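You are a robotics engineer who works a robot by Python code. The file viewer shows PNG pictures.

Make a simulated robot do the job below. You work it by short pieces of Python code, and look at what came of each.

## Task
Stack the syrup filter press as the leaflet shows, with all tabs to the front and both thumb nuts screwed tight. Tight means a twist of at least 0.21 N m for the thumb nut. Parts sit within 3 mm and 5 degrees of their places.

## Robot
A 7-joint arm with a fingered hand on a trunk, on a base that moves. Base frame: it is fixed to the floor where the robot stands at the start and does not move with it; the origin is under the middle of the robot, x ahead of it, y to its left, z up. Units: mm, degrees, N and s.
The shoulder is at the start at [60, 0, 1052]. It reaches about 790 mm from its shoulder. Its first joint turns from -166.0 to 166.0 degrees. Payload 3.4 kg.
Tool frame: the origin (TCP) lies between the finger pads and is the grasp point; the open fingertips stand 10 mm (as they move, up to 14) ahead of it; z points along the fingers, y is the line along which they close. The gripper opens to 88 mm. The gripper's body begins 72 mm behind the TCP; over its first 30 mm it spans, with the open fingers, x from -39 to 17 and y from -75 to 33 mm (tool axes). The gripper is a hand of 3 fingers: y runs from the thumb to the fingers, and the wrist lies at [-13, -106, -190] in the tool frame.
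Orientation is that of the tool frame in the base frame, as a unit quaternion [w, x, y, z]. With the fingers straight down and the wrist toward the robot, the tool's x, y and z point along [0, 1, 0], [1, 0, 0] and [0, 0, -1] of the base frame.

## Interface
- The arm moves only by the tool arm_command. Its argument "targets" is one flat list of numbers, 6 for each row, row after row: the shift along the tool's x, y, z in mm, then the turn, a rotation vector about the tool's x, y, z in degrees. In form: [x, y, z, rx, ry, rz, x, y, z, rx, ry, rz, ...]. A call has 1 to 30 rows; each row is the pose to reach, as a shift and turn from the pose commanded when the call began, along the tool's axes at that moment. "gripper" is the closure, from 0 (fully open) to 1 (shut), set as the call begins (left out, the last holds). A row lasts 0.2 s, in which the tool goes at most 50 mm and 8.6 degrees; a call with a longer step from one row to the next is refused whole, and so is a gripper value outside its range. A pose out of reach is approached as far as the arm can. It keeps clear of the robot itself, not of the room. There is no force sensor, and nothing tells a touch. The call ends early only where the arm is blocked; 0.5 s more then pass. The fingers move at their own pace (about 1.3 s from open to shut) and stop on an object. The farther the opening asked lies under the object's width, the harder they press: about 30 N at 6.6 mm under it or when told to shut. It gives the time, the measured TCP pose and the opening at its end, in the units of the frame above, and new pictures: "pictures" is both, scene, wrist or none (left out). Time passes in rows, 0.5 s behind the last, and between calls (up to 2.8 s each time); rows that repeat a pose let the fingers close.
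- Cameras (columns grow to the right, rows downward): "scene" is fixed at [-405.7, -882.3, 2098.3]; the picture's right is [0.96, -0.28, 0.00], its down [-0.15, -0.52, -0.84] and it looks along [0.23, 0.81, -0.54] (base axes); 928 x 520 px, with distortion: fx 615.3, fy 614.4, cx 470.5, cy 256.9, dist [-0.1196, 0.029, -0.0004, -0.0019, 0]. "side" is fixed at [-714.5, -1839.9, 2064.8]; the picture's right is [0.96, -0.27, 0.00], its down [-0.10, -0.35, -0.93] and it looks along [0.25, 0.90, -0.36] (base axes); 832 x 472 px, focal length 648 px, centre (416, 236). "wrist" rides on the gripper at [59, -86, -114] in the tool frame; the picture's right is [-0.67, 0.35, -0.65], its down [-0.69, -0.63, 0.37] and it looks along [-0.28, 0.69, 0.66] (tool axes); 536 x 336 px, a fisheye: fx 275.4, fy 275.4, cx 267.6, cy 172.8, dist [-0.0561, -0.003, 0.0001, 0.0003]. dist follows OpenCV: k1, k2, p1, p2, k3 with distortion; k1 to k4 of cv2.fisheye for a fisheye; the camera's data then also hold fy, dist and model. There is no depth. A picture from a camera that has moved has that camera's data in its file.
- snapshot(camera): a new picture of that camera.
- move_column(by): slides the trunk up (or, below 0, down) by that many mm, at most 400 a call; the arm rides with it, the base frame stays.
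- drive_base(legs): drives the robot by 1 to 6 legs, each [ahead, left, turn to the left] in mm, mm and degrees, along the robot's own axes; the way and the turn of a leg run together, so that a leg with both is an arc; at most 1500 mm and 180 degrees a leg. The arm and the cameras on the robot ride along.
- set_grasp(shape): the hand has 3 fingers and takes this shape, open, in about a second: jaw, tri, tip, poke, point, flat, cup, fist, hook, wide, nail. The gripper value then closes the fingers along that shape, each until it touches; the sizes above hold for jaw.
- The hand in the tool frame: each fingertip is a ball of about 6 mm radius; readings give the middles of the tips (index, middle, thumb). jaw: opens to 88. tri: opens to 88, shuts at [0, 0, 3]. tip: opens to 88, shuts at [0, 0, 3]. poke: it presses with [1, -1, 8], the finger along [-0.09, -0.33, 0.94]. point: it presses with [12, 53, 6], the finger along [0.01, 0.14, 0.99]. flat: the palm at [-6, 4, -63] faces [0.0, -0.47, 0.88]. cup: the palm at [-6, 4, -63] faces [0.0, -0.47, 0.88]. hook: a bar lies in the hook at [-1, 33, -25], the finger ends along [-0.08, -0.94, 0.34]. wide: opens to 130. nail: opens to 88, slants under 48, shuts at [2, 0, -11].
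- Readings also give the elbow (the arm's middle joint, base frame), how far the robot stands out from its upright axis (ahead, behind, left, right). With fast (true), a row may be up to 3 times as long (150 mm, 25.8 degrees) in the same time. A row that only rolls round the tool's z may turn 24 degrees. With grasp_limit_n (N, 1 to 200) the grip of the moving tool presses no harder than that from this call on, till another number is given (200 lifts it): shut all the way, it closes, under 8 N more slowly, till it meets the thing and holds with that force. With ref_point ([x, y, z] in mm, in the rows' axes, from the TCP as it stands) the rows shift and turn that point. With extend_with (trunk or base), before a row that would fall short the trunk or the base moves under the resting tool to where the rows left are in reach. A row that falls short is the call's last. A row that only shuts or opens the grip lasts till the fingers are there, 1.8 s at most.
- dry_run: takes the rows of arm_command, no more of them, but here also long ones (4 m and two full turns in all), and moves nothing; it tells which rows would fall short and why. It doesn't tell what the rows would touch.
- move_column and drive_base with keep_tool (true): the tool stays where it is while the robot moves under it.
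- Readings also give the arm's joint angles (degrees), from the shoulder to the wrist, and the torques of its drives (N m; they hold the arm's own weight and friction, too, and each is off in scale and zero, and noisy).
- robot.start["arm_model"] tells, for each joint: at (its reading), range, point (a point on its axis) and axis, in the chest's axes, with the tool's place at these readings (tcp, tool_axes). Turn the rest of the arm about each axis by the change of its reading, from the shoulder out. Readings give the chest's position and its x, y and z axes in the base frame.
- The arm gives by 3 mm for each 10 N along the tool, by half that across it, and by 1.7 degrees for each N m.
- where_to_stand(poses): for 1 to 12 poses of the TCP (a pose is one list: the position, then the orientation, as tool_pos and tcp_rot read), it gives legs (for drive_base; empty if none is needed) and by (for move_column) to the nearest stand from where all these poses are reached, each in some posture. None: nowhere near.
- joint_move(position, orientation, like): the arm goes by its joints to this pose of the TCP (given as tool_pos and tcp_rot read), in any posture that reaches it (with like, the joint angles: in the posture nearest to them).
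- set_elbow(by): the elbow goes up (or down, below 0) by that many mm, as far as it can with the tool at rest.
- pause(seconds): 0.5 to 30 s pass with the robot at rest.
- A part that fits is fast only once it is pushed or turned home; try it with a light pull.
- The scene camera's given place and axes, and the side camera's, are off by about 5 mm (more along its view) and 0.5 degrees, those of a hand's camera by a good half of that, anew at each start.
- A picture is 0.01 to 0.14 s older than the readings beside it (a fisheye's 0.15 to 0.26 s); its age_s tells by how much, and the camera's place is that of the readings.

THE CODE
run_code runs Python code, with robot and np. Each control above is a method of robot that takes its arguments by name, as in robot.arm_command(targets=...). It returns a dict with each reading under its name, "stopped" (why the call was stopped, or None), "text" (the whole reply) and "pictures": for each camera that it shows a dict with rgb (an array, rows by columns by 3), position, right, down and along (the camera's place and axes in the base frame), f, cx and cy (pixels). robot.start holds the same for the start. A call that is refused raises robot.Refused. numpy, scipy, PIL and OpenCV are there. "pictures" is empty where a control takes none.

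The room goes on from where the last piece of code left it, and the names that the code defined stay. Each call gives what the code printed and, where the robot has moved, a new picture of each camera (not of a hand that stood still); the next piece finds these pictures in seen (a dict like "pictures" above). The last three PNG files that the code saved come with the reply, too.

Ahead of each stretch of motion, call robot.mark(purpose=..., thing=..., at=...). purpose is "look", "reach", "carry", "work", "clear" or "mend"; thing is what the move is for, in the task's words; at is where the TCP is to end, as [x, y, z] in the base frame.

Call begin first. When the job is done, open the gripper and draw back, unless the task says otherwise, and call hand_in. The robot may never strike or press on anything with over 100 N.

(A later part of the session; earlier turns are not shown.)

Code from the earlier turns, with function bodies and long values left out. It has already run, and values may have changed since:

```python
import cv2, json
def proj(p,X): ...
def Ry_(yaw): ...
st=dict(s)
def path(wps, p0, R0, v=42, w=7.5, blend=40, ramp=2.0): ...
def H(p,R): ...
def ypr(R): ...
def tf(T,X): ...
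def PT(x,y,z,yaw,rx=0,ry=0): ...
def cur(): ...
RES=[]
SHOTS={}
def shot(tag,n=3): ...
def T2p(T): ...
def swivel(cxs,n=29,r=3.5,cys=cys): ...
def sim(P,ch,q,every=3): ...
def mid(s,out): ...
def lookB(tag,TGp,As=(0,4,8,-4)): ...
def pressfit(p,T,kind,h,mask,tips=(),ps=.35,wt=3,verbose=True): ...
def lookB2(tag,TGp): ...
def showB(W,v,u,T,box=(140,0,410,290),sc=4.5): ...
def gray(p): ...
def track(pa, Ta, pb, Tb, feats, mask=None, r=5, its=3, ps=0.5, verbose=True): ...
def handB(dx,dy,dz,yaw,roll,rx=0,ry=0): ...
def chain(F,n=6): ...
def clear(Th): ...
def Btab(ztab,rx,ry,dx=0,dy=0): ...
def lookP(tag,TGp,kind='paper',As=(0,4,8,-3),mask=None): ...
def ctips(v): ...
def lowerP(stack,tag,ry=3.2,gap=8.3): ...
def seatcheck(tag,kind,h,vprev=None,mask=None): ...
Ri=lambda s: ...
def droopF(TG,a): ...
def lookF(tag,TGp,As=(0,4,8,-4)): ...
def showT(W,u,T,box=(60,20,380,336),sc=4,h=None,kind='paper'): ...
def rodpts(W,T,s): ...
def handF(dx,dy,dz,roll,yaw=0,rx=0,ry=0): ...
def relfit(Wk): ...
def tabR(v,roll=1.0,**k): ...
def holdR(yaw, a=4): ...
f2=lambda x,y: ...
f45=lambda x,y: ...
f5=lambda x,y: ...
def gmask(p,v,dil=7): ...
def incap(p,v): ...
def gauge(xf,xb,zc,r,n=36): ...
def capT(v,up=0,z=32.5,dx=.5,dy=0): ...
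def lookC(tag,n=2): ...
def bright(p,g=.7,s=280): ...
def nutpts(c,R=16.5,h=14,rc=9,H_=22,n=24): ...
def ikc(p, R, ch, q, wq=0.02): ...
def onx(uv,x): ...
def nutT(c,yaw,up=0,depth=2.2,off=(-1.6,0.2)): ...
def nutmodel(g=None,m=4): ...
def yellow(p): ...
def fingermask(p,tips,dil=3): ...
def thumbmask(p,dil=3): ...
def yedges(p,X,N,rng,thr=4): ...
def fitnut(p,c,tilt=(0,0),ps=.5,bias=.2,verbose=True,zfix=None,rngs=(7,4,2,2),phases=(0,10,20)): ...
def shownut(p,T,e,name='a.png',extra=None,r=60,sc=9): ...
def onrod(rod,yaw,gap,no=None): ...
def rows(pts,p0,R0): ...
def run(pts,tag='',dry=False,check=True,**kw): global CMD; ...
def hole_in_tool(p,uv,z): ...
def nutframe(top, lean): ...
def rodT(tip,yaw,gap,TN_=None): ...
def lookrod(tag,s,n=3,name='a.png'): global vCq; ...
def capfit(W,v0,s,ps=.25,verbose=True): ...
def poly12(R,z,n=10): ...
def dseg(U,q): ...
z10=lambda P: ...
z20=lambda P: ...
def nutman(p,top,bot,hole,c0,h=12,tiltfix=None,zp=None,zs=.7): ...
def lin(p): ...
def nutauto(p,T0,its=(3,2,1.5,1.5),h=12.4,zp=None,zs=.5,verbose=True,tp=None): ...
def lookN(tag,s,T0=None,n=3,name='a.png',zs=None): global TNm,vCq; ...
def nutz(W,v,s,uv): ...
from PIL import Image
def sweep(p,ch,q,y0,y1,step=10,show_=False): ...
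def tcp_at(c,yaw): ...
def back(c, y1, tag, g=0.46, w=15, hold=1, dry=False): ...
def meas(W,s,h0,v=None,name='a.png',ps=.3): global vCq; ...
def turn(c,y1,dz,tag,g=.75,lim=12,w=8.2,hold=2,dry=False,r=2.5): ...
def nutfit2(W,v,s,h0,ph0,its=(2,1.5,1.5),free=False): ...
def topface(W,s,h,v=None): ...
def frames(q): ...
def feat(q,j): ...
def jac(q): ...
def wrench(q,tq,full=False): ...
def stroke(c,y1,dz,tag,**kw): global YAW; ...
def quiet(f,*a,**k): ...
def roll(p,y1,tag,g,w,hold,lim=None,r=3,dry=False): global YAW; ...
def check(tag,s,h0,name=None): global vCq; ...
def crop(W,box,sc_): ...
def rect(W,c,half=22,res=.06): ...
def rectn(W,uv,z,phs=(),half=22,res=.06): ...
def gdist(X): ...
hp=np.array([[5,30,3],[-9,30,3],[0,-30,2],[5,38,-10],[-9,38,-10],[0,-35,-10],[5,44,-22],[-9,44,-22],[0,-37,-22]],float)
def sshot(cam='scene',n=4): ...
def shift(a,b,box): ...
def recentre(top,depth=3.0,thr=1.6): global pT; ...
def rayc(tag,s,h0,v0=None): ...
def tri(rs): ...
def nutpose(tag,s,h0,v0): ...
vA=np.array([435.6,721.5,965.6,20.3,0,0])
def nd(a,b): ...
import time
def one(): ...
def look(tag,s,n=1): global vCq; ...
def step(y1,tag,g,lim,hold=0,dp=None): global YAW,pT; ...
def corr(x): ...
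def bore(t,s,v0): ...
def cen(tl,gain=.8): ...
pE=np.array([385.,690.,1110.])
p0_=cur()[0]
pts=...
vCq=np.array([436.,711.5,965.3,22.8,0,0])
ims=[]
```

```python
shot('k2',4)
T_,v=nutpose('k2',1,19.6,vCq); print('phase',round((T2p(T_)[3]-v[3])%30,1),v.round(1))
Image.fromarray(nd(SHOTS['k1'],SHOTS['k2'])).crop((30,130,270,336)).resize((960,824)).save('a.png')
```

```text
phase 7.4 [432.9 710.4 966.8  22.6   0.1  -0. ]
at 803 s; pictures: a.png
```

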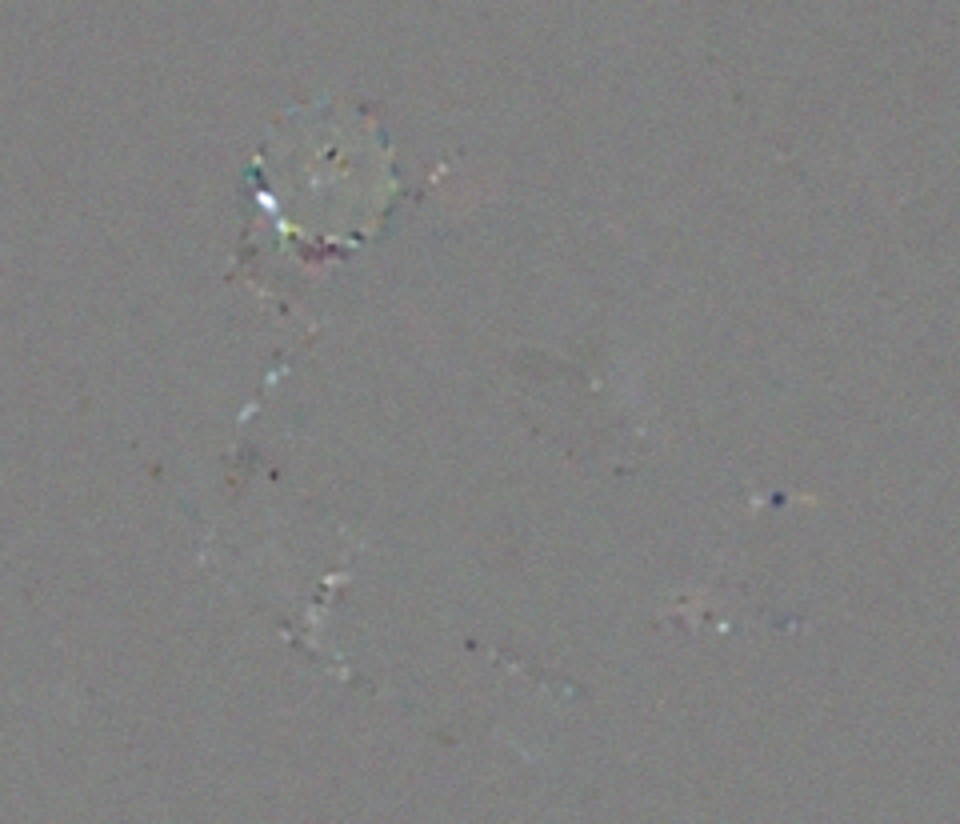

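```python
pLT=np.array([409.9,775.9,981.8]); robot.mark(purpose='mend',thing='thumb nut',at=[float(a) for a in pLT])
wps=[(pLT+[4,-14,78],Ry_(140)),(pLT+[0,0,30],Ry_(172)),(pLT,Ry_(172))]
pts=path(wps,*cur(),v=36,w=8,blend=20); print(len(pts),[round(float((gdist(tf(H(p,R),hp))-7).min())) for p,R in pts])
run(pts+[pts[-1]],'toL5'); YAW=172; pT=pLT.copy()
vCq=np.array([435.6,712.5,966.,22.8,0,0])-np.r_[RES[-1][1][:3]-[2.1,0,-.5],0,0,0]
def both(tag):
    global vCq
    W=shot(tag,1); out=[]
    for s in(1,-1):
        T_,v=nutpose(tag,s,19.6,vCq); out.append(((T2p(T_)[3]-v[3])%30,T_[:3,3]))
    vCq=np.r_[v[:4],0,0]; print(tag,'L',round(out[0][0],1),'R',round(out[1][0],1),'cap',v.round(1),'top',out[0][1].round(1)); return out
o=both('p0'); Image.fromarray(bright(SHOTS['p0'],.6,290)['rgb']).resize((1072,672)).save('a.png')
```

```text
22 [57, 55, 53, 52, 51, 51, 51, 48, 45, 43, 41, 40, 39, 38, 38, 38, 34, 29, 28, 30, 31, 31]
toL5 | t 808.6 cmd [409.9 775.9 981.8] [172.   0.   0.] dev [ 2.3  1.7  0.2 -0.3  0.  -0.2] w 45.4 q [-40.0, 49.3, -20.4, 54.0, 35.0, 110.7, -147.1] tq [-0.09, -9.94, -1.19, -5.14, 0.31, 0.3, 0.05] 
p0 L 22.0 R 19.9 cap [436.3 711.4 964.8  22.6  -0.   -0.3] top [411.3 775.1 984.4]
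at 809 s; pictures: scene, wrist, side, a.png
```

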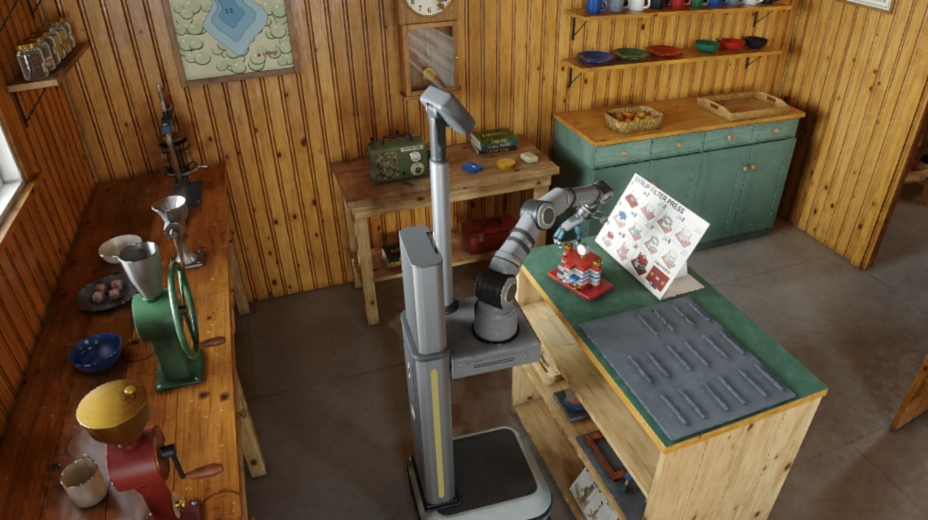

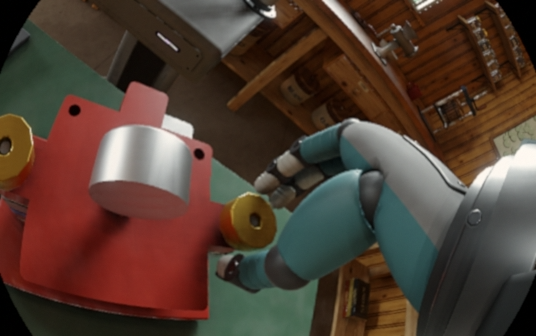

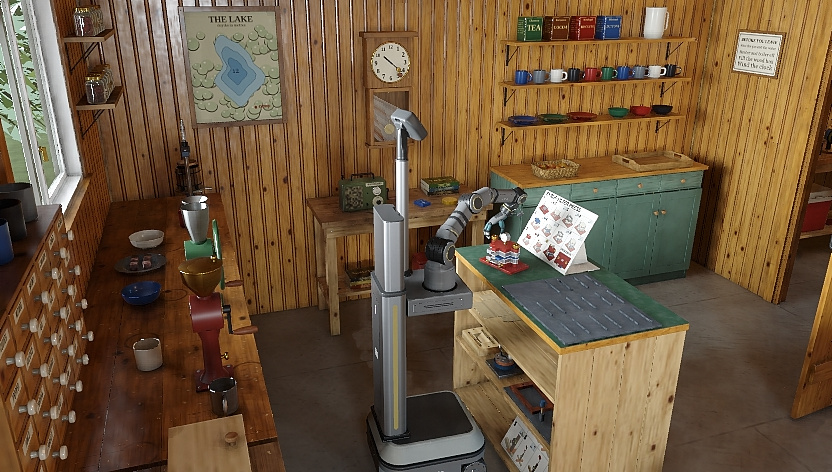

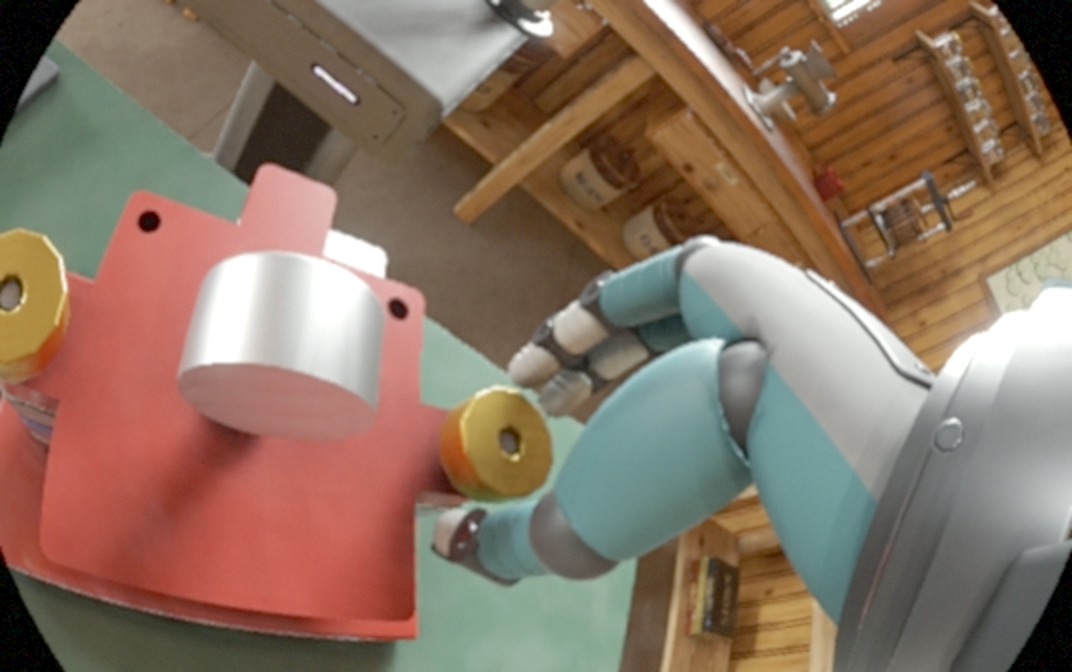

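```python
Lr,Rr=22.,0.; pl,pr_=22.,19.9
def track(o):
    global Lr,Rr,pl,pr_
    Lr+=(o[0][0]-pl+8)%30-8; Rr+=(o[1][0]-pr_+15)%30-15; pl,pr_=o[0][0],o[1][0]; print('      left back',round(Lr),'right back',round(Rr))
for k in range(1,9):
    o=both(f'p{k}'); track(o)
    if Rr>=8: break
    robot.pause(seconds=.7)
```

```text
p1 L 4.7 R 22.6 cap [436.  711.3 964.9  22.7  -0.   -0.1] top [410.5 775.1 984.5]
      left back 35 right back 3
p2 L 1.0 R 28.7 cap [435.8 711.3 964.8  22.9  -0.   -0. ] top [410.2 774.8 984.3]
      left back 31 right back 9
at 815 s; pictures: scene, wrist, side
```

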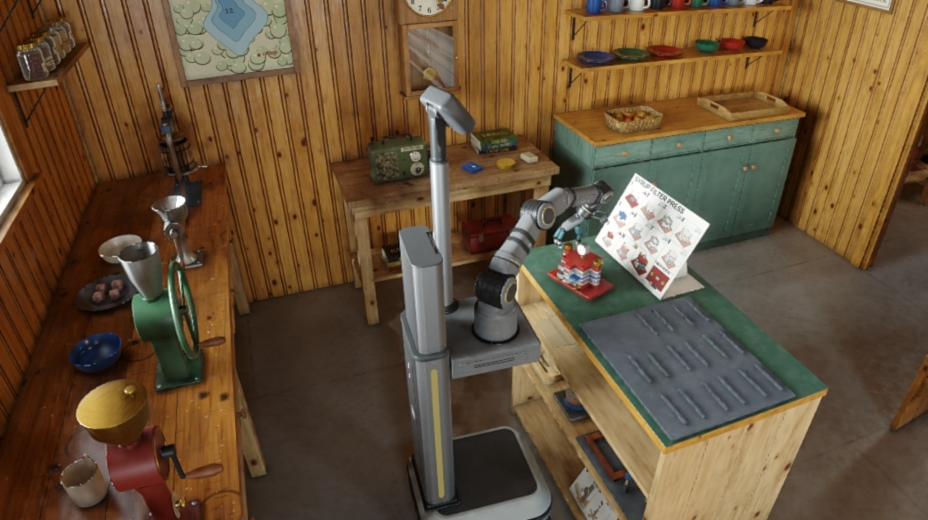

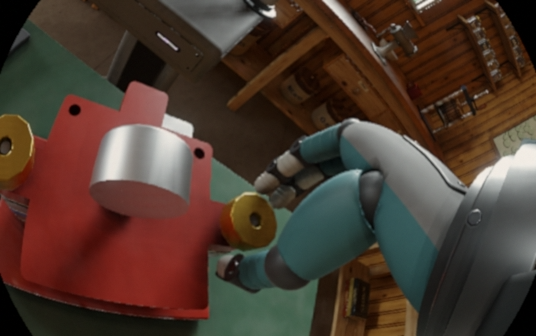

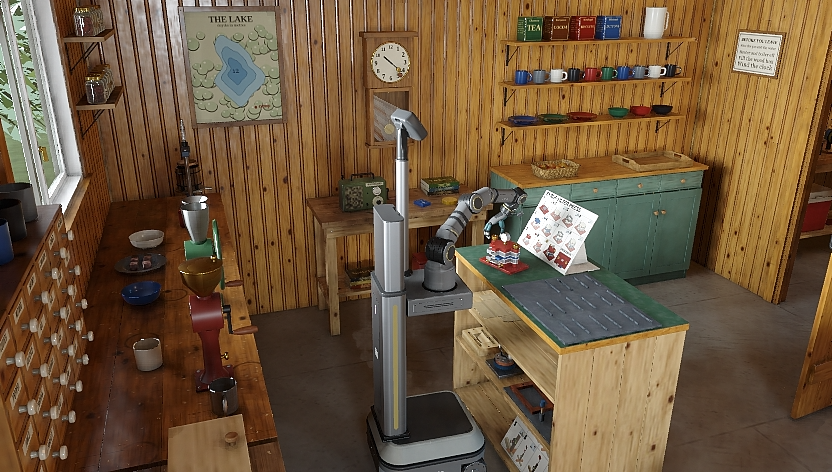

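```python
pT=np.array([410.5,775.0,980.9])
x=roll(pT,70,'turnL15',.75,10,3,12,r=2); print(st['fingertips'])
if x[5]>-.17 and st['grip_width']<22.5: x=roll(pT,25,'turnL15b',.75,10,0,12,r=2); print(st['fingertips'])
```

```text
turnL15 t 821.8 dev [ 0.3 -2.3 -1.1 -0.1  0.1 -0.3] w 22.9 F [-1.5  0.9 -1.2] Mz 0.02 J7 0.07 q [-55.  12. -32. 111.  51.  42. -79.]
[[4.7, 16.9, 3.0], [-8.9, 17.5, 2.7], [-1.1, -16.7, 2.5]]
at 822 s; pictures: scene, wrist, side
```

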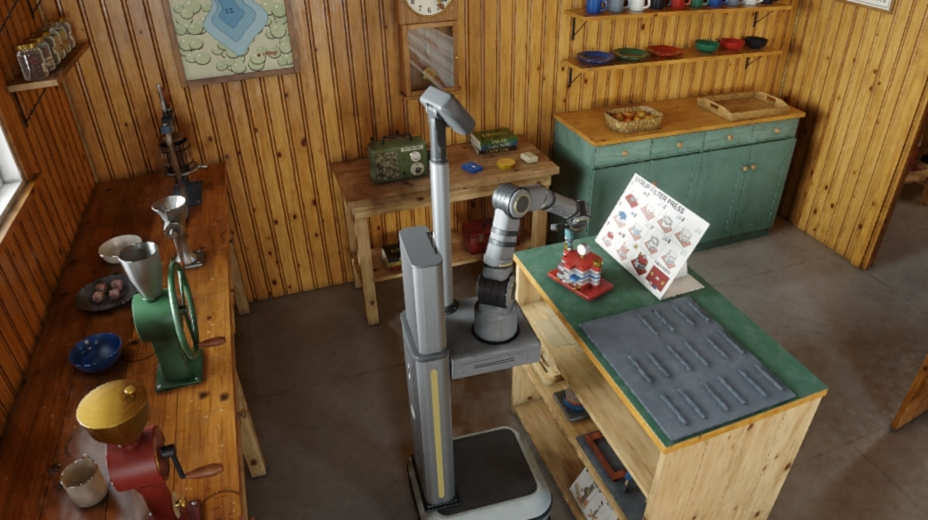

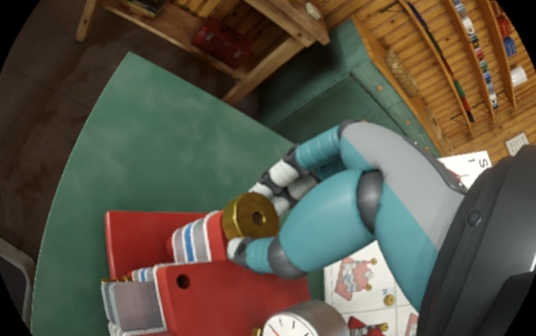

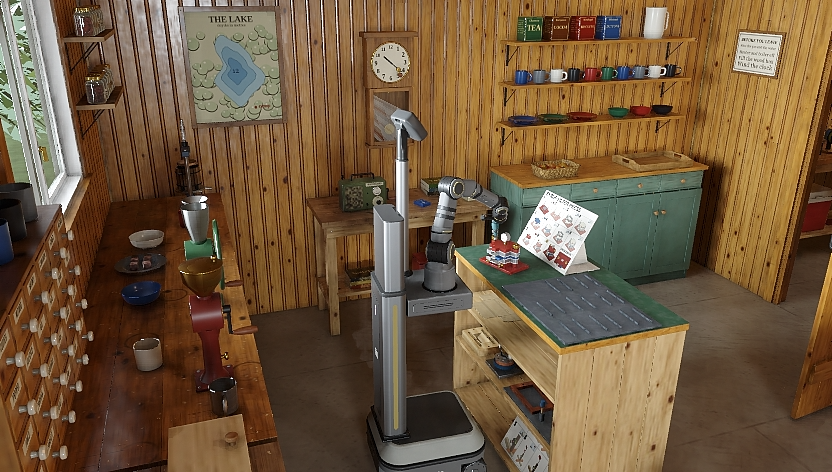

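```python
vCq=np.array([436.5,711.,965.3,22.6,0,0]); top,tl,ph=look('q0',1,2); top,tl,ph=look('q1',1,2)
Image.fromarray(nd(SHOTS['q0'],SHOTS['q1'])).resize((1072,672)).save('a.png')
```

```text
q0 cap [436.3 712.  965.7  22.8   0.9   0. ] phase 1.8 top [409.6 774.7 986.4] tool [ 0.8 -0.6 -5.5]
    q1 cap [436.3 712.  965.7  22.8   0.9  -0. ] phase 29.6 top [409.7 774.7 986.4] tool [ 0.7 -0.5 -5.5]
at 824 s; pictures: a.png
```

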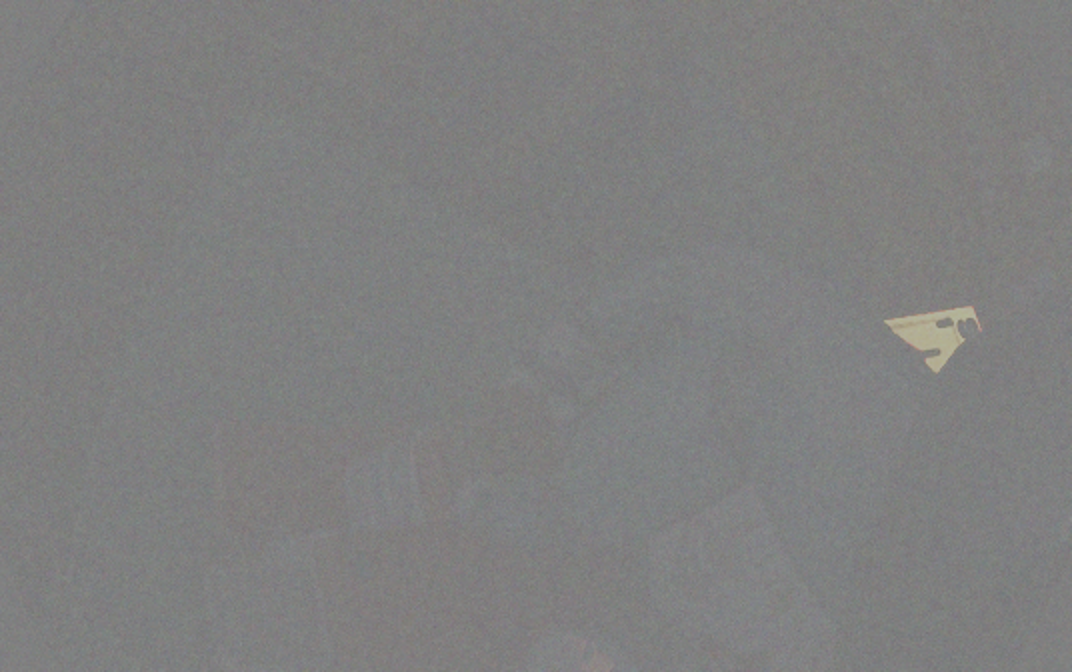

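```python
x=step(50,'hL1',.79,19,hold=2); top,tl,ph=look('hL1',1,2)
if x[5]>-.28 and np.hypot(x[0],x[1])<7: x=step(40,'hL2',.79,19); top,tl,ph=look('hL2',1,2)
```

```text
hL1 t 825.7 yaw 50 dev [ 0.7  0.2 -0.8] w 19.1 F [-1.9 -0.   3.4] Mz -0.19 tips [[6.3, 16.6, 3.1], [-10.2, 16.3, 3.4], [-5.4, -16.0, 2.6]]
    hL1 cap [435.7 711.2 966.4  22.5   0.3  -0. ] phase 29.3 top [409.3 773.8 986.3] tool [ 0.2 -1.7 -5.4]
hL2 t 826.8 yaw 40 dev [ 1.4 -2.3  0.5] w 18.2 F [-4.3  5.   2. ] Mz -0.19 tips [[4.9, 16.1, 3.4], [-9.4, 14.0, 3.1], [-3.9, -16.4, 1.7]]
    hL2 cap [432.9 713.8 966.2  22.5   0.   -0.1] phase 29.6 top [406.5 776.6 985.7] tool [ 3.8 -2.  -4.8]
at 827 s; pictures: scene, wrist, side
```

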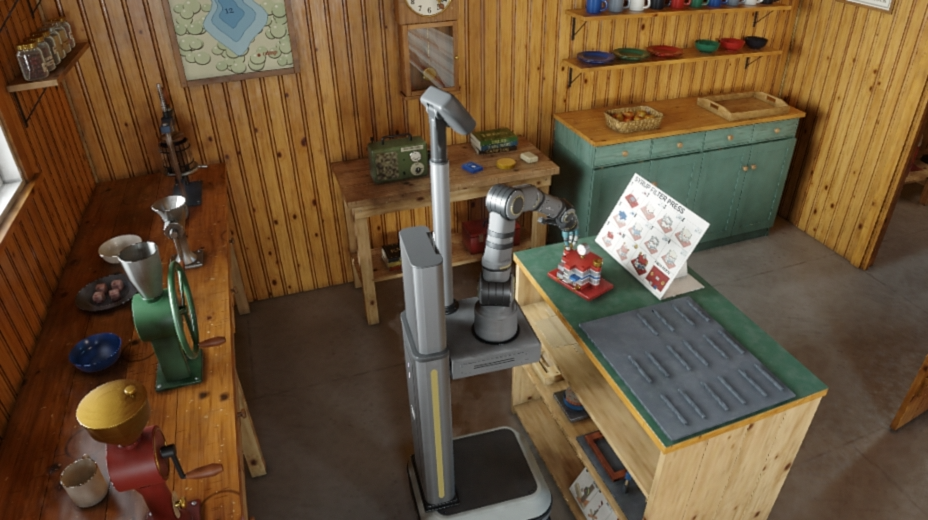

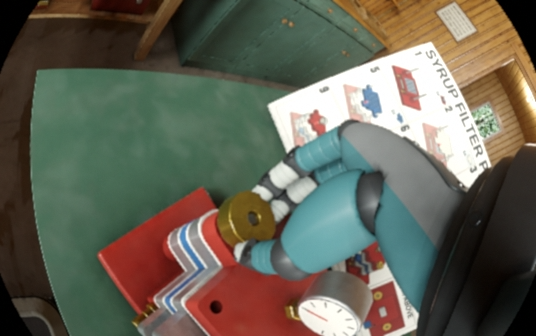

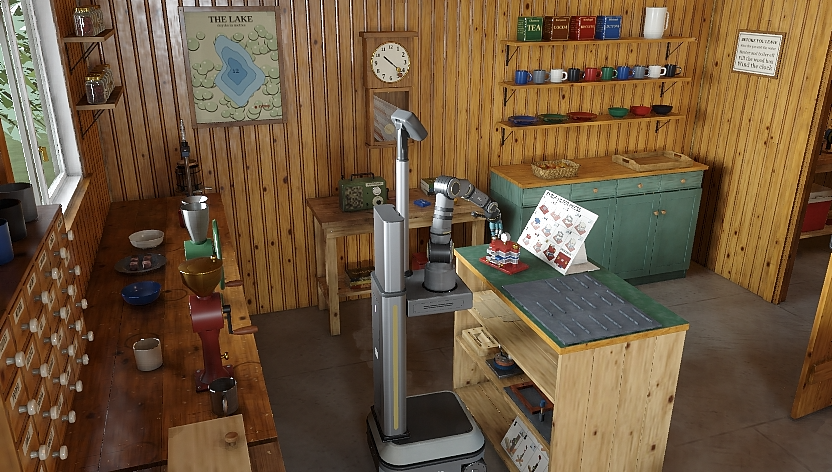

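```python
r=run([cur()]*3,'relL5',check=False,gripper=.5); vCq=np.array([435.7,711.5,966.,22.5,0,0]); top,tl,ph=look('r0',1,2)
```

```text
relL5 | t 829.9 cmd [410.5 775.  980.9] [40.  0.  0.] dev [ 2.2  0.   0.  -0.1 -0.2 -0.1] w 42.0 q [-70.4, 5.5, -38.1, 118.4, 20.3, 21.4, -23.2] tq [-0.13, -4.44, -0.29, -5.62, 0.15, -0.31, 0.03] 
    r0 cap [435.  711.6 965.8  22.7   0.   -0.1] phase 27.8 top [408.5 774.7 985.5] tool [ 1.  -1.8 -4.6]
at 830 s; pictures: scene, wrist, side
```

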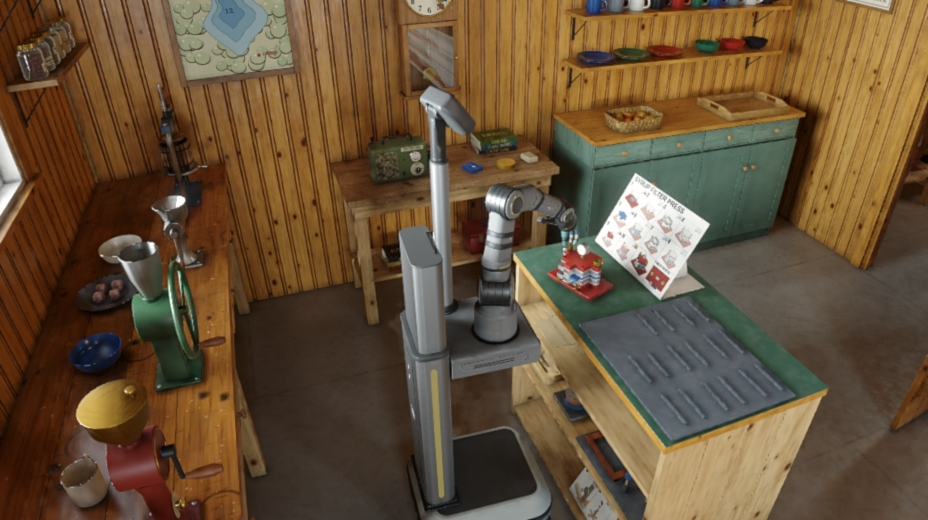

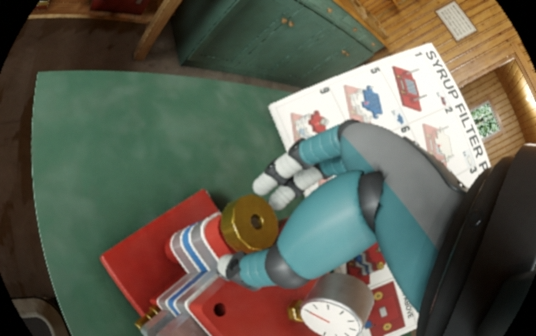

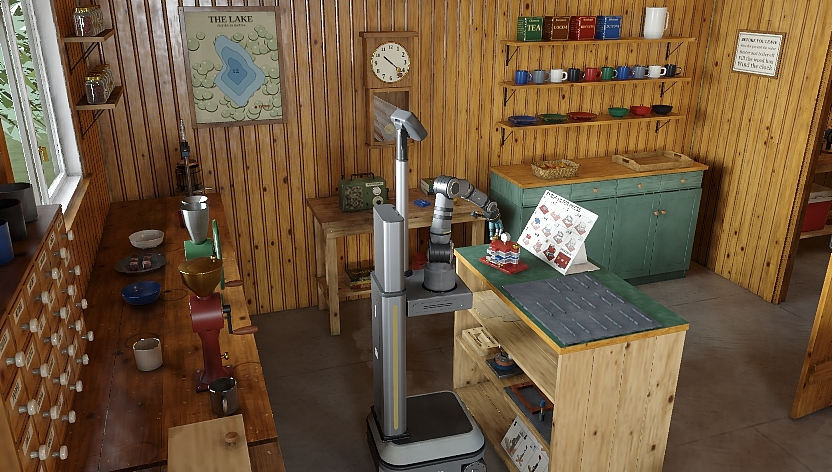

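```python
top,tl,ph=look('r1',1,2)
Image.fromarray(nd(SHOTS['r0'],SHOTS['r1'])).resize((1072,672)).save('a.png')
```

```text
r1 cap [434.8 712.1 966.5  23.   -0.   -0. ] phase 28.8 top [408.1 774.7 986.1] tool [ 1.3 -2.1 -5.2]
at 831 s; pictures: a.png
```

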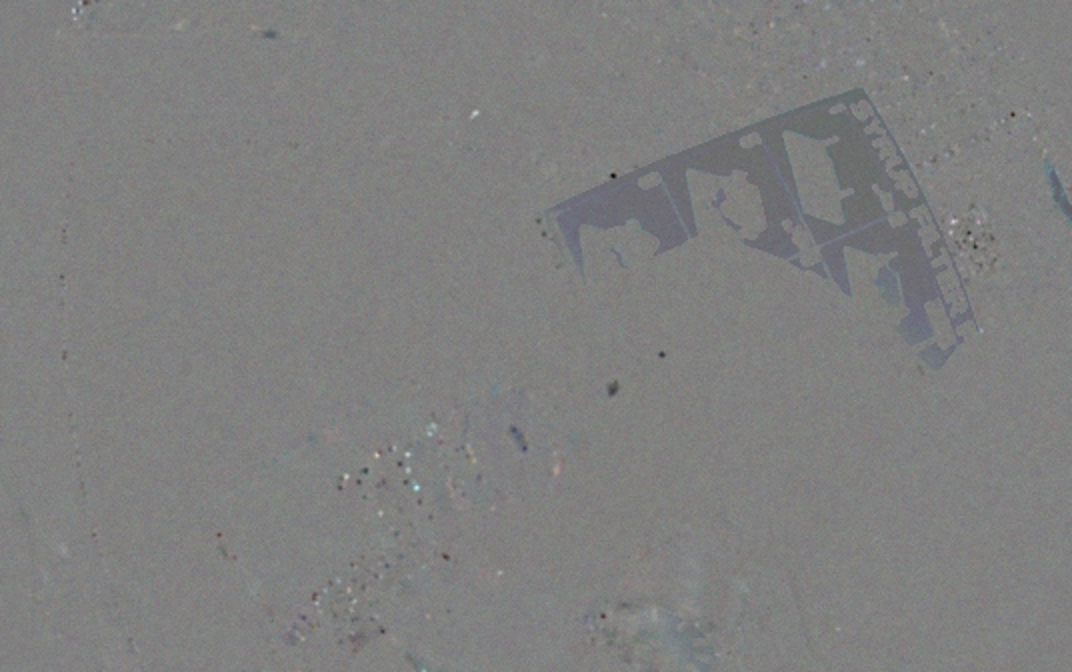

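```python
pT=pT+Ry_(40)@np.array([(1.15-.0)*.9,-1.5,0])+[0,0,.6]
x=step(17,'hL3',.79,19,hold=4); top,tl,ph=look('hL3',1,2)
if x[5]>-.28 and np.hypot(x[0],x[1])<6: x=step(8,'hL4',.79,19); top,tl,ph=look('hL4',1,2)
```

```text
hL3 t 832.7 yaw 17 dev [0.3 1.2 0.2] w 21.7 F [ 0.6 -2.5  3.5] Mz -0.32 tips [[7.1, 17.1, 2.8], [-8.7, 18.3, 3.2], [-5.9, -16.1, 2.7]]
    hL3 cap [434.8 710.4 966.   21.8  -0.   -0.1] phase 1.0 top [409.1 774.1 985.5] tool [-0.9  0.2 -4. ]
at 833 s; pictures: scene, wrist, side
```

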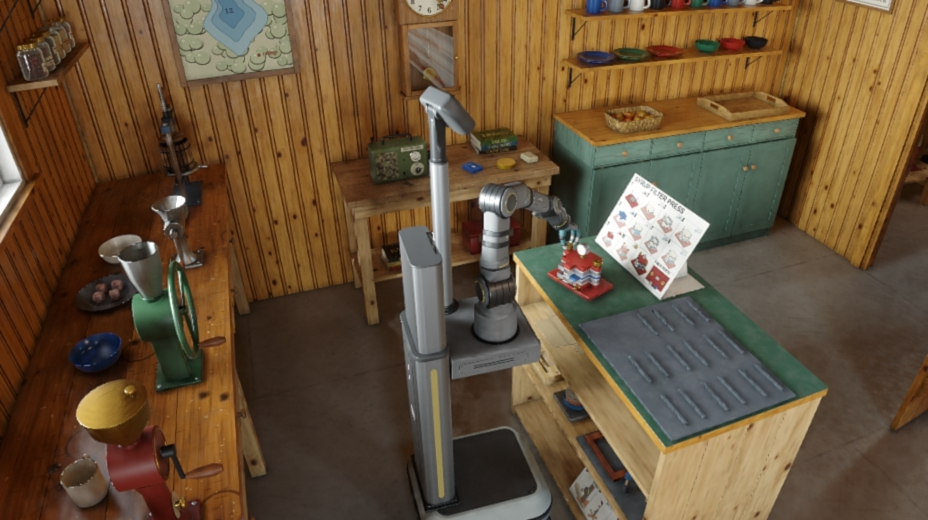

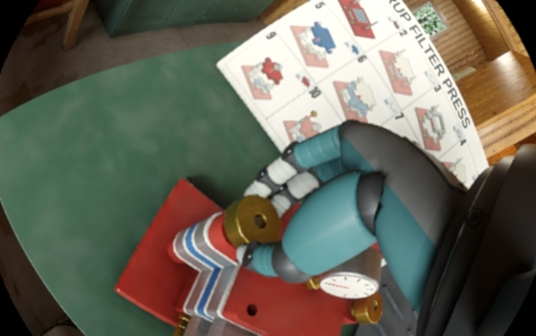

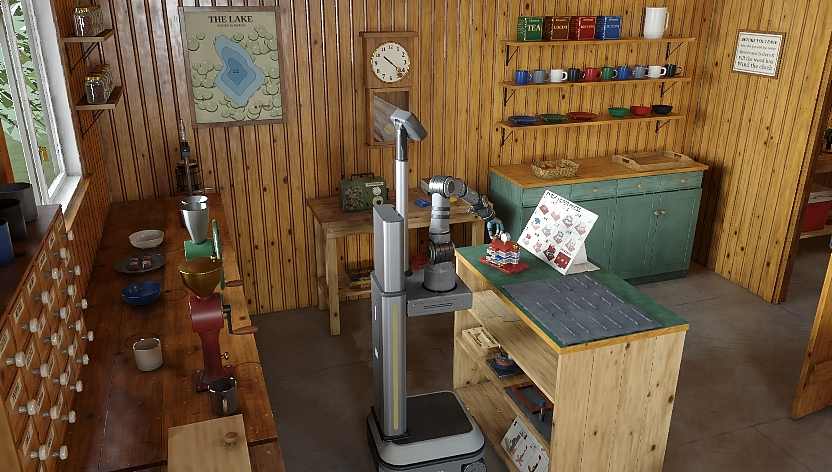

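```python
vCq=np.array([435.5,710.6,964.8,22.4,0,0]); Tc=PT(*vCq)
pRT=np.array([461.5,647.9,980.0])
robot.mark(purpose='mend',thing='thumb nut',at=[float(a) for a in pRT])
p0_=cur()[0]
wps=[(p0_+[0,1,38],Ry_(17)),(p0_+[4,-10,72],Ry_(24)),(pRT+[-3,8,70],Ry_(52)),(pRT+[0,0,34],Ry_(58)),(pRT,Ry_(58))]
pts=[(p0_,Ry_(17))]*3+path(wps,*cur(),v=32,w=8,blend=20); pts+=[pts[-1]]
print([round(float((gdist(tf(H(p,R),hp))-7).min())) for p,R in pts])
run(pts,'toR4',gripper=.48); YAW=58; pT=pRT.copy()
top,tl,ph=look('sR0',-1,3)
T_,v=nutpose('sR0',1,19.6,vCq); print('left phase',round((T2p(T_)[3]-v[3])%30,1))
Image.fromarray(np.concatenate([bore(t,-1,vCq) for t in('mR0','mR1c','nR0','sR0')],1)).save('a.png')
```

```text
[38, 38, 38, 36, 36, 43, 40, 30, 26, 30, 31, 22, 20, 21, 21]
toR4 | t 837.3 cmd [461.5 647.9 980. ] [58.  0.  0.] dev [-2.7 -2.9 -3.1  0.2 -0.3 -0.3] w 45.2 q [-116.7, -40.6, -93.5, 113.3, -24.9, 35.8, -29.9] tq [-0.29, 5.19, 4.96, -3.97, 0.16, -0.37, 0.07] 
    sR0 cap [437.8 712.4 964.8  22.6   0.1   0.2] phase 2.1 top [464.1 650.4 984.2] tool [-0.9  3.5 -4.2]
left phase 1.9
mR0 far 0.72 near -4.72 span 5.44 phase 29.9 cap [436.82 709.27 962.17  22.33   0.2    0.18]
mR1c far 1.08 near -4.6 span 5.68 phase 24.4 cap [435.99 712.31 965.31  22.69   0.54   0.17]
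nR0 far 1.04 near -4.52 span 5.56 phase 9.6 cap [434.42 710.13 965.05  22.44   0.18   0.25]
sR0 far 0.84 near -4.56 span 5.4 phase 6.2 cap [437.78 712.36 964.78  22.61   0.08   0.18]
at 837 s; pictures: scene, wrist, side, a.png
```

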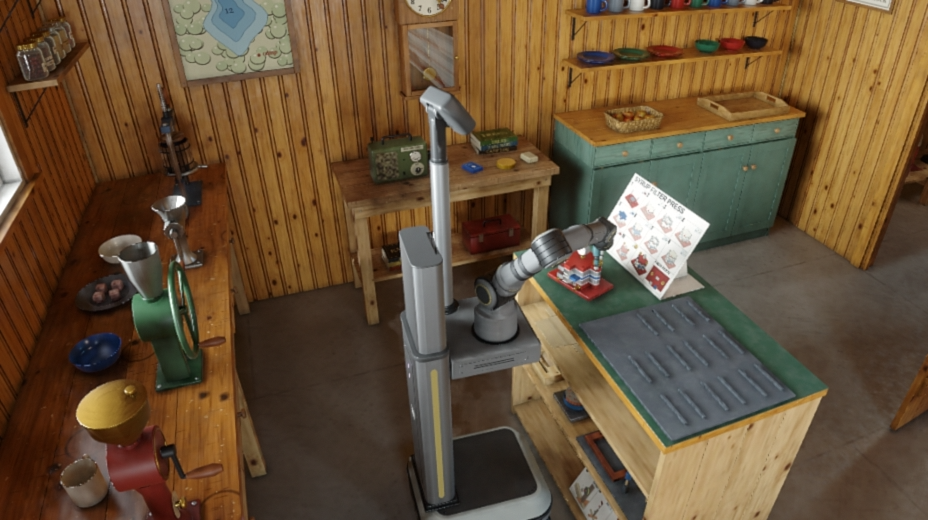

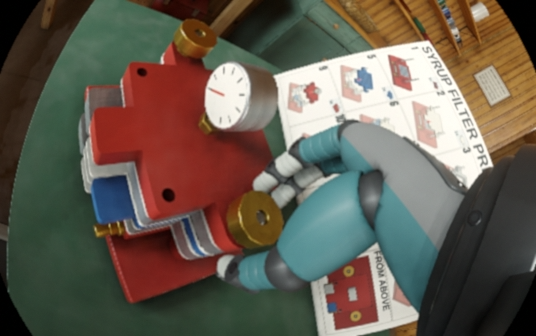

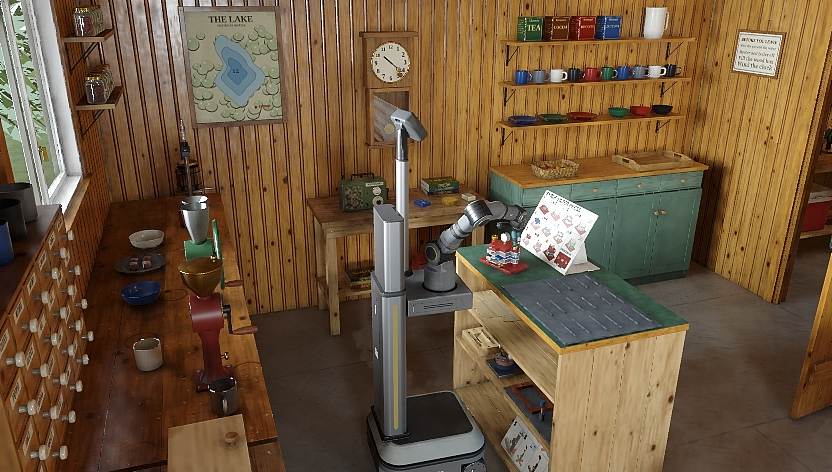

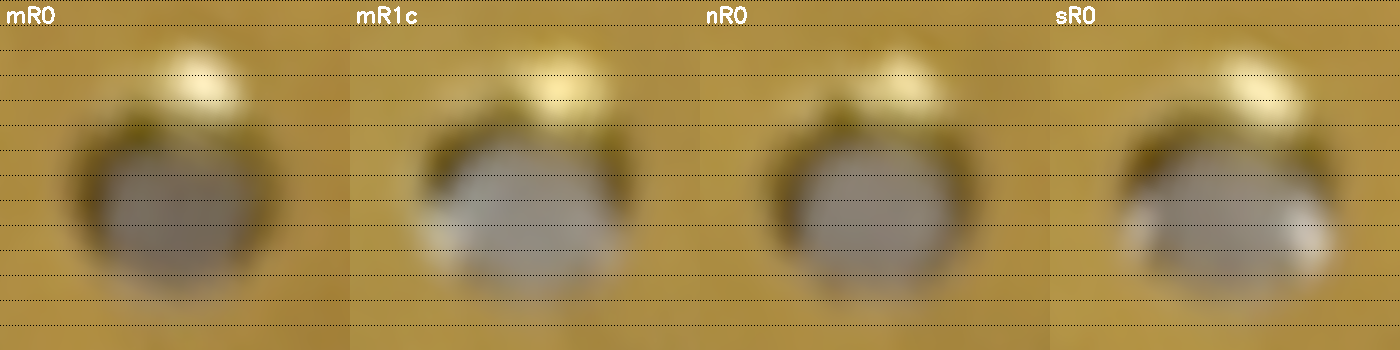

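```python
print(st['elbow'],wrench(np.array(st['joint angles']),st['joint torques']))
vCq=np.array([437.8,712.4,964.8,22.6,0,0])
for k in range(3): top,tl,ph=look(f'sR0{k}',-1,3)
ims=[]
for t in('nR0b','gR1','sR02'): W=SHOTS[t]; T_,v=nutpose(t,-1,19.6,vCq); ims.append(rect(W,T_[:3,3],20,.075))
Image.fromarray(np.concatenate(ims,1)).save('a.png')
for t in('hL3',):
    T_,v=nutpose(t,-1,19.6,np.array([434.8,710.4,966.,21.8,0,0])); print(t,round((T2p(T_)[3]-v[3])%30,1))
```

```text
[166.2, 375.4, 1249.5] (array([ 0.8 ,  0.84, -2.02, -0.03,  0.  , -0.07]), array([0.79, 0.63, 1.23, 0.09, 0.1 , 0.08]), array([-0.29,  0.19, -0.45,  0.14, -0.08, -0.02,  0.04]))
    sR00 cap [437.8 712.4 964.8  22.6   0.1   0.2] phase 2.2 top [464.1 650.4 984.2] tool [-0.9  3.5 -4.2]
    sR01 cap [437.8 712.4 964.8  22.6   0.1   0.2] phase 2.1 top [464.1 650.4 984.2] tool [-0.9  3.5 -4.2]
    sR02 cap [437.8 712.4 964.8  22.6   0.1   0.2] phase 1.9 top [464.1 650.4 984.1] tool [-0.9  3.5 -4.1]
hL3 20.7
at 837 s; pictures: a.png
```

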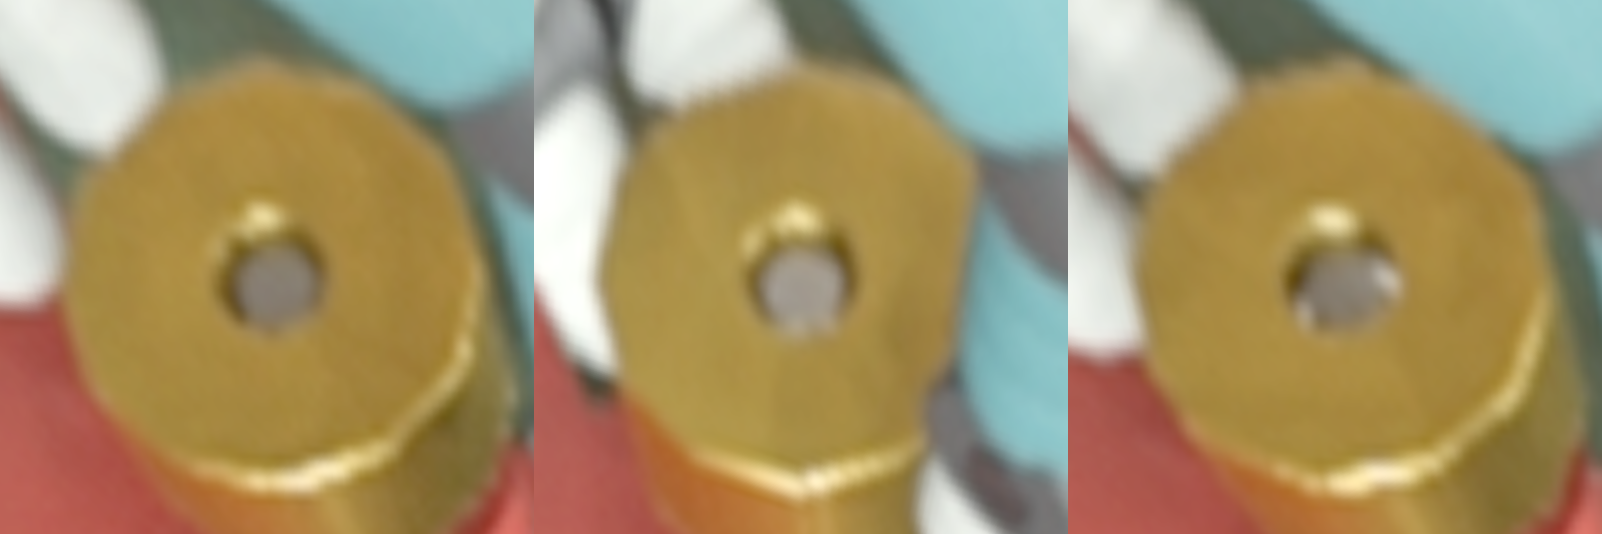

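```python
def glow(t,v0):
    W=SHOTS[t]; T_,v=nutpose(t,-1,19.6,v0); a=T_[:3,3]
    U,V=np.meshgrid(np.arange(-13,13,.1),np.arange(13,-13,-.1)); X=a+np.stack([U,V,0*U],-1)
    uv=proj(W,X.reshape(-1,3)).reshape(*U.shape,2).astype(np.float32); raw=cv2.remap(((W['rgb']/255.)**2.2).astype(np.float32),uv[...,0],uv[...,1],cv2.INTER_CUBIC)
    rr=np.hypot(U,V); ref=np.median(raw[(rr>7)&(rr<12)],0); ex=(raw[...,2]-raw[...,0]*ref[2]/ref[0])/ref[0]; m=rr<6
    d=a-W['position']; d[2]=0; d/=np.linalg.norm(d); core=np.hypot(U+1.5*d[0],V+1.5*d[1])<1.6
    print(t.ljust(6),'yaw',round(ypr(W['T'][:3,:3])[0]),'phase',round((T2p(T_)[3]-v[3])%30,1),'sum',round(float(ex[m].sum()*.01),2),'core',round(float(ex[core].mean()),3),'elev',round(float(np.degrees(np.arctan2(W['position'][2]-a[2],np.linalg.norm((W['position']-a)[:2])))),1))
for t,v0 in(('bR7',vA),('bR8',vA),('bR9',vA),('bR10',vA),('bR11',[436.7,710.4,962.7,22.4,0,0]),('mR0',[436.8,709.3,962.2,22.3,0,0]),('mR1',[436.3,711.5,965,22.3,0,0]),('mR1b',[436,712.3,965.3,22.7,0,0]),('mR1c',[436,712.3,965.3,22.7,0,0]),('mR4',[436.1,710.4,965.3,22.7,0,0]),('nR0',[434.4,710.1,965,22.4,0,0]),('nR0b',[434.4,710.1,965,22.4,0,0]),('sR0',vCq),('sR00',vCq),('sR01',vCq),('sR02',vCq)): glow(t,np.array(v0,float))
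```

```text
bR7    yaw 70 phase 29.5 sum 3.21 core 0.009 elev 47.1
bR8    yaw 70 phase 18.6 sum 3.0 core 0.023 elev 47.3
bR9    yaw 70 phase 6.0 sum 12.09 core 0.243 elev 46.9
bR10   yaw 70 phase 7.8 sum 11.92 core 0.305 elev 47.4
bR11   yaw 66 phase 7.4 sum 8.74 core 0.203 elev 47.5
mR0    yaw 58 phase 29.6 sum 6.32 core 0.084 elev 48.0
mR1    yaw 58 phase 22.2 sum 12.91 core 0.432 elev 46.7
mR1b   yaw 58 phase 24.6 sum 10.15 core 0.226 elev 46.7
mR1c   yaw 58 phase 24.3 sum 12.66 core 0.311 elev 46.7
mR4    yaw 66 phase 26.4 sum 10.32 core 0.266 elev 47.1
nR0    yaw 58 phase 11.4 sum 7.22 core 0.217 elev 47.3
nR0b   yaw 58 phase 9.0 sum 7.25 core 0.219 elev 47.3
sR0    yaw 58 phase 2.1 sum 12.18 core 0.216 elev 46.2
sR00   yaw 58 phase 2.2 sum 12.1 core 0.215 elev 46.2
sR01   yaw 58 phase 2.1 sum 12.16 core 0.214 elev 46.2
sR02   yaw 58 phase 1.9 sum 12.12 core 0.213 elev 46.2
at 837 s; pictures: none, as the robot has not moved
```

```python
pT=pT+Ry_(58)@np.array([-.9,3.0,0])
quiet(run,[(pT,Ry_(58))]*2,'centre'); top,tl,ph=look('sR1',-1,2); x0=wrench(np.array(st['joint angles']),st['joint torques'])[0]; print(x0.round(2))
pT=pT+Ry_(58)@np.array([np.clip(tl[0]-.2,-1.5,1.5)*.8,np.clip(tl[1],-1.5,1.5)*.7,0])
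x=step(44,'iR1',.79,19,hold=4); top,tl,ph=look('iR1',-1,3)
ims=[]
for t in('sR1','iR1'): W=SHOTS[t]; T_,v=nutpose(t,-1,19.6,vCq); ims.append(rect(W,T_[:3,3],20,.07))
Image.fromarray(np.concatenate(ims,1)).save('a.png')
```

```text
sR1 cap [437.4 711.3 966.9  22.7   0.1   0.2] phase 4.5 top [463.8 649.4 986.3] tool [-0.3 -0.6 -6.3]
[-0.01  0.47 -0.43 -0.03  0.04 -0.01]
iR1 t 840.4 yaw 44 dev [-1.3  0.2 -1.7] w 21.5 F [3.9 0.3 1.7] Mz -0.16 tips [[5.4, 16.9, 3.0], [-9.4, 15.3, 2.8], [-3.2, -19.5, 1.8]]
    iR1 cap [436.9 711.6 966.3  22.5   0.3   0. ] phase 0.2 top [462.9 649.3 985.5] tool [ 0.6 -0.9 -5.5]
at 841 s; pictures: scene, wrist, side, a.png
```

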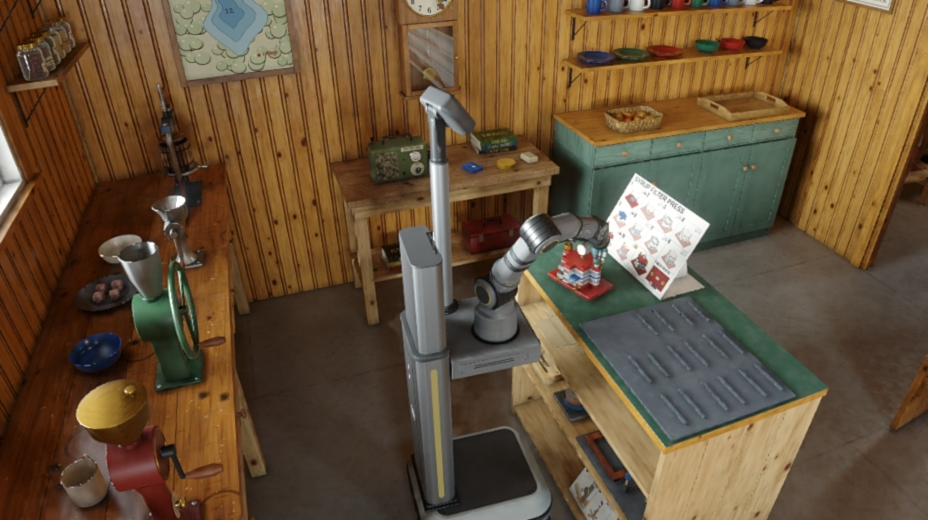

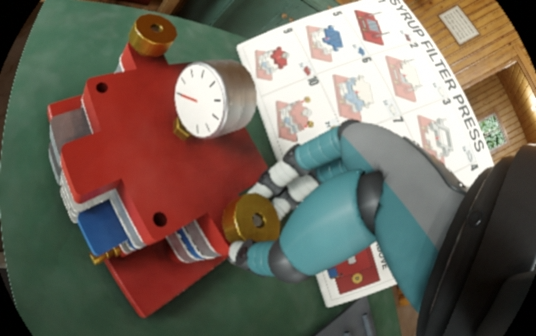

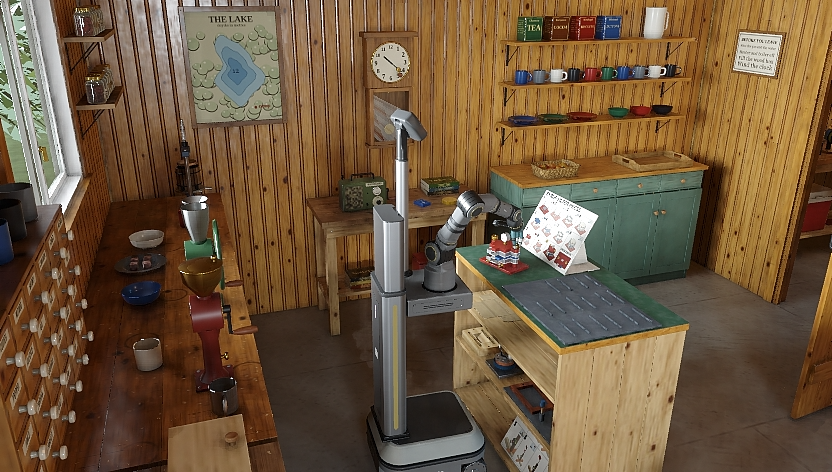

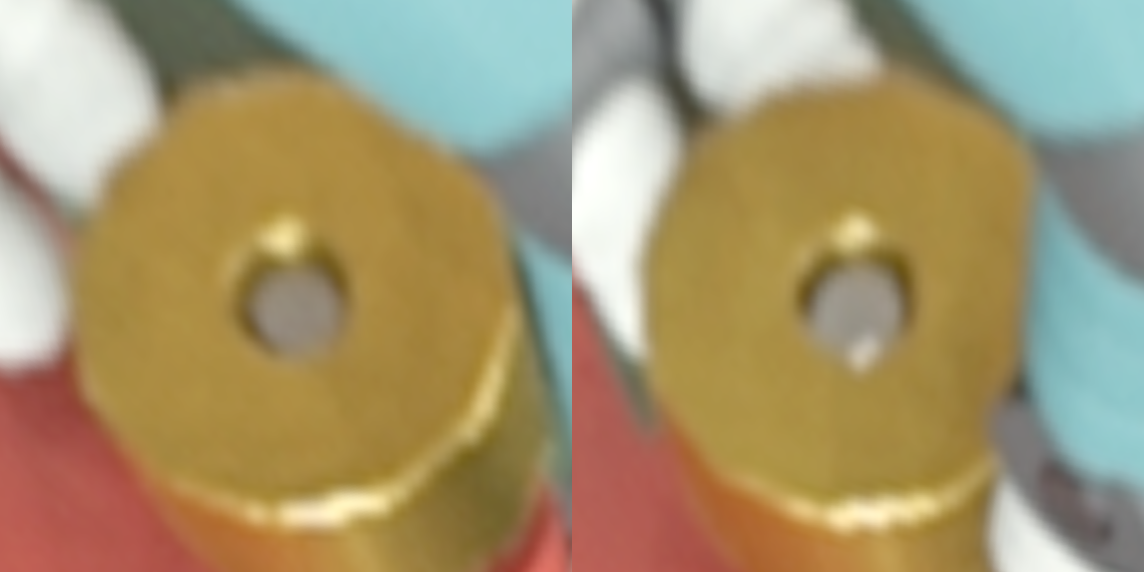

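```python
x=step(40,'iR2',.79,19); top,tl,ph=look('iR2',-1,3); print(st['joint torques'])
ims=[]
for t in('sR1','iR1','iR2'): W=SHOTS[t]; T_,v=nutpose(t,-1,19.6,vCq); ims.append(rect(W,T_[:3,3],20,.07))
Image.fromarray(np.concatenate(ims,1)).save('a.png')
```

```text
iR2 t 844.5 yaw 40 dev [-1.1  0.2 -0.7] w 20.3 F [-0.9  2.1  1.6] Mz -0.14 tips [[5.9, 15.9, 4.1], [-9.1, 14.8, 1.4], [-0.7, -17.4, 2.5]]
    iR2 cap [435.5 711.9 965.8  22.6   0.4   0.2] phase 24.6 top [461.7 649.6 984.9] tool [ 1.6 -1.6 -4.9]
[-0.65, 3.65, 4.96, -4.71, 0.52, -0.65, 0.22]
at 845 s; pictures: scene, wrist, side, a.png
```

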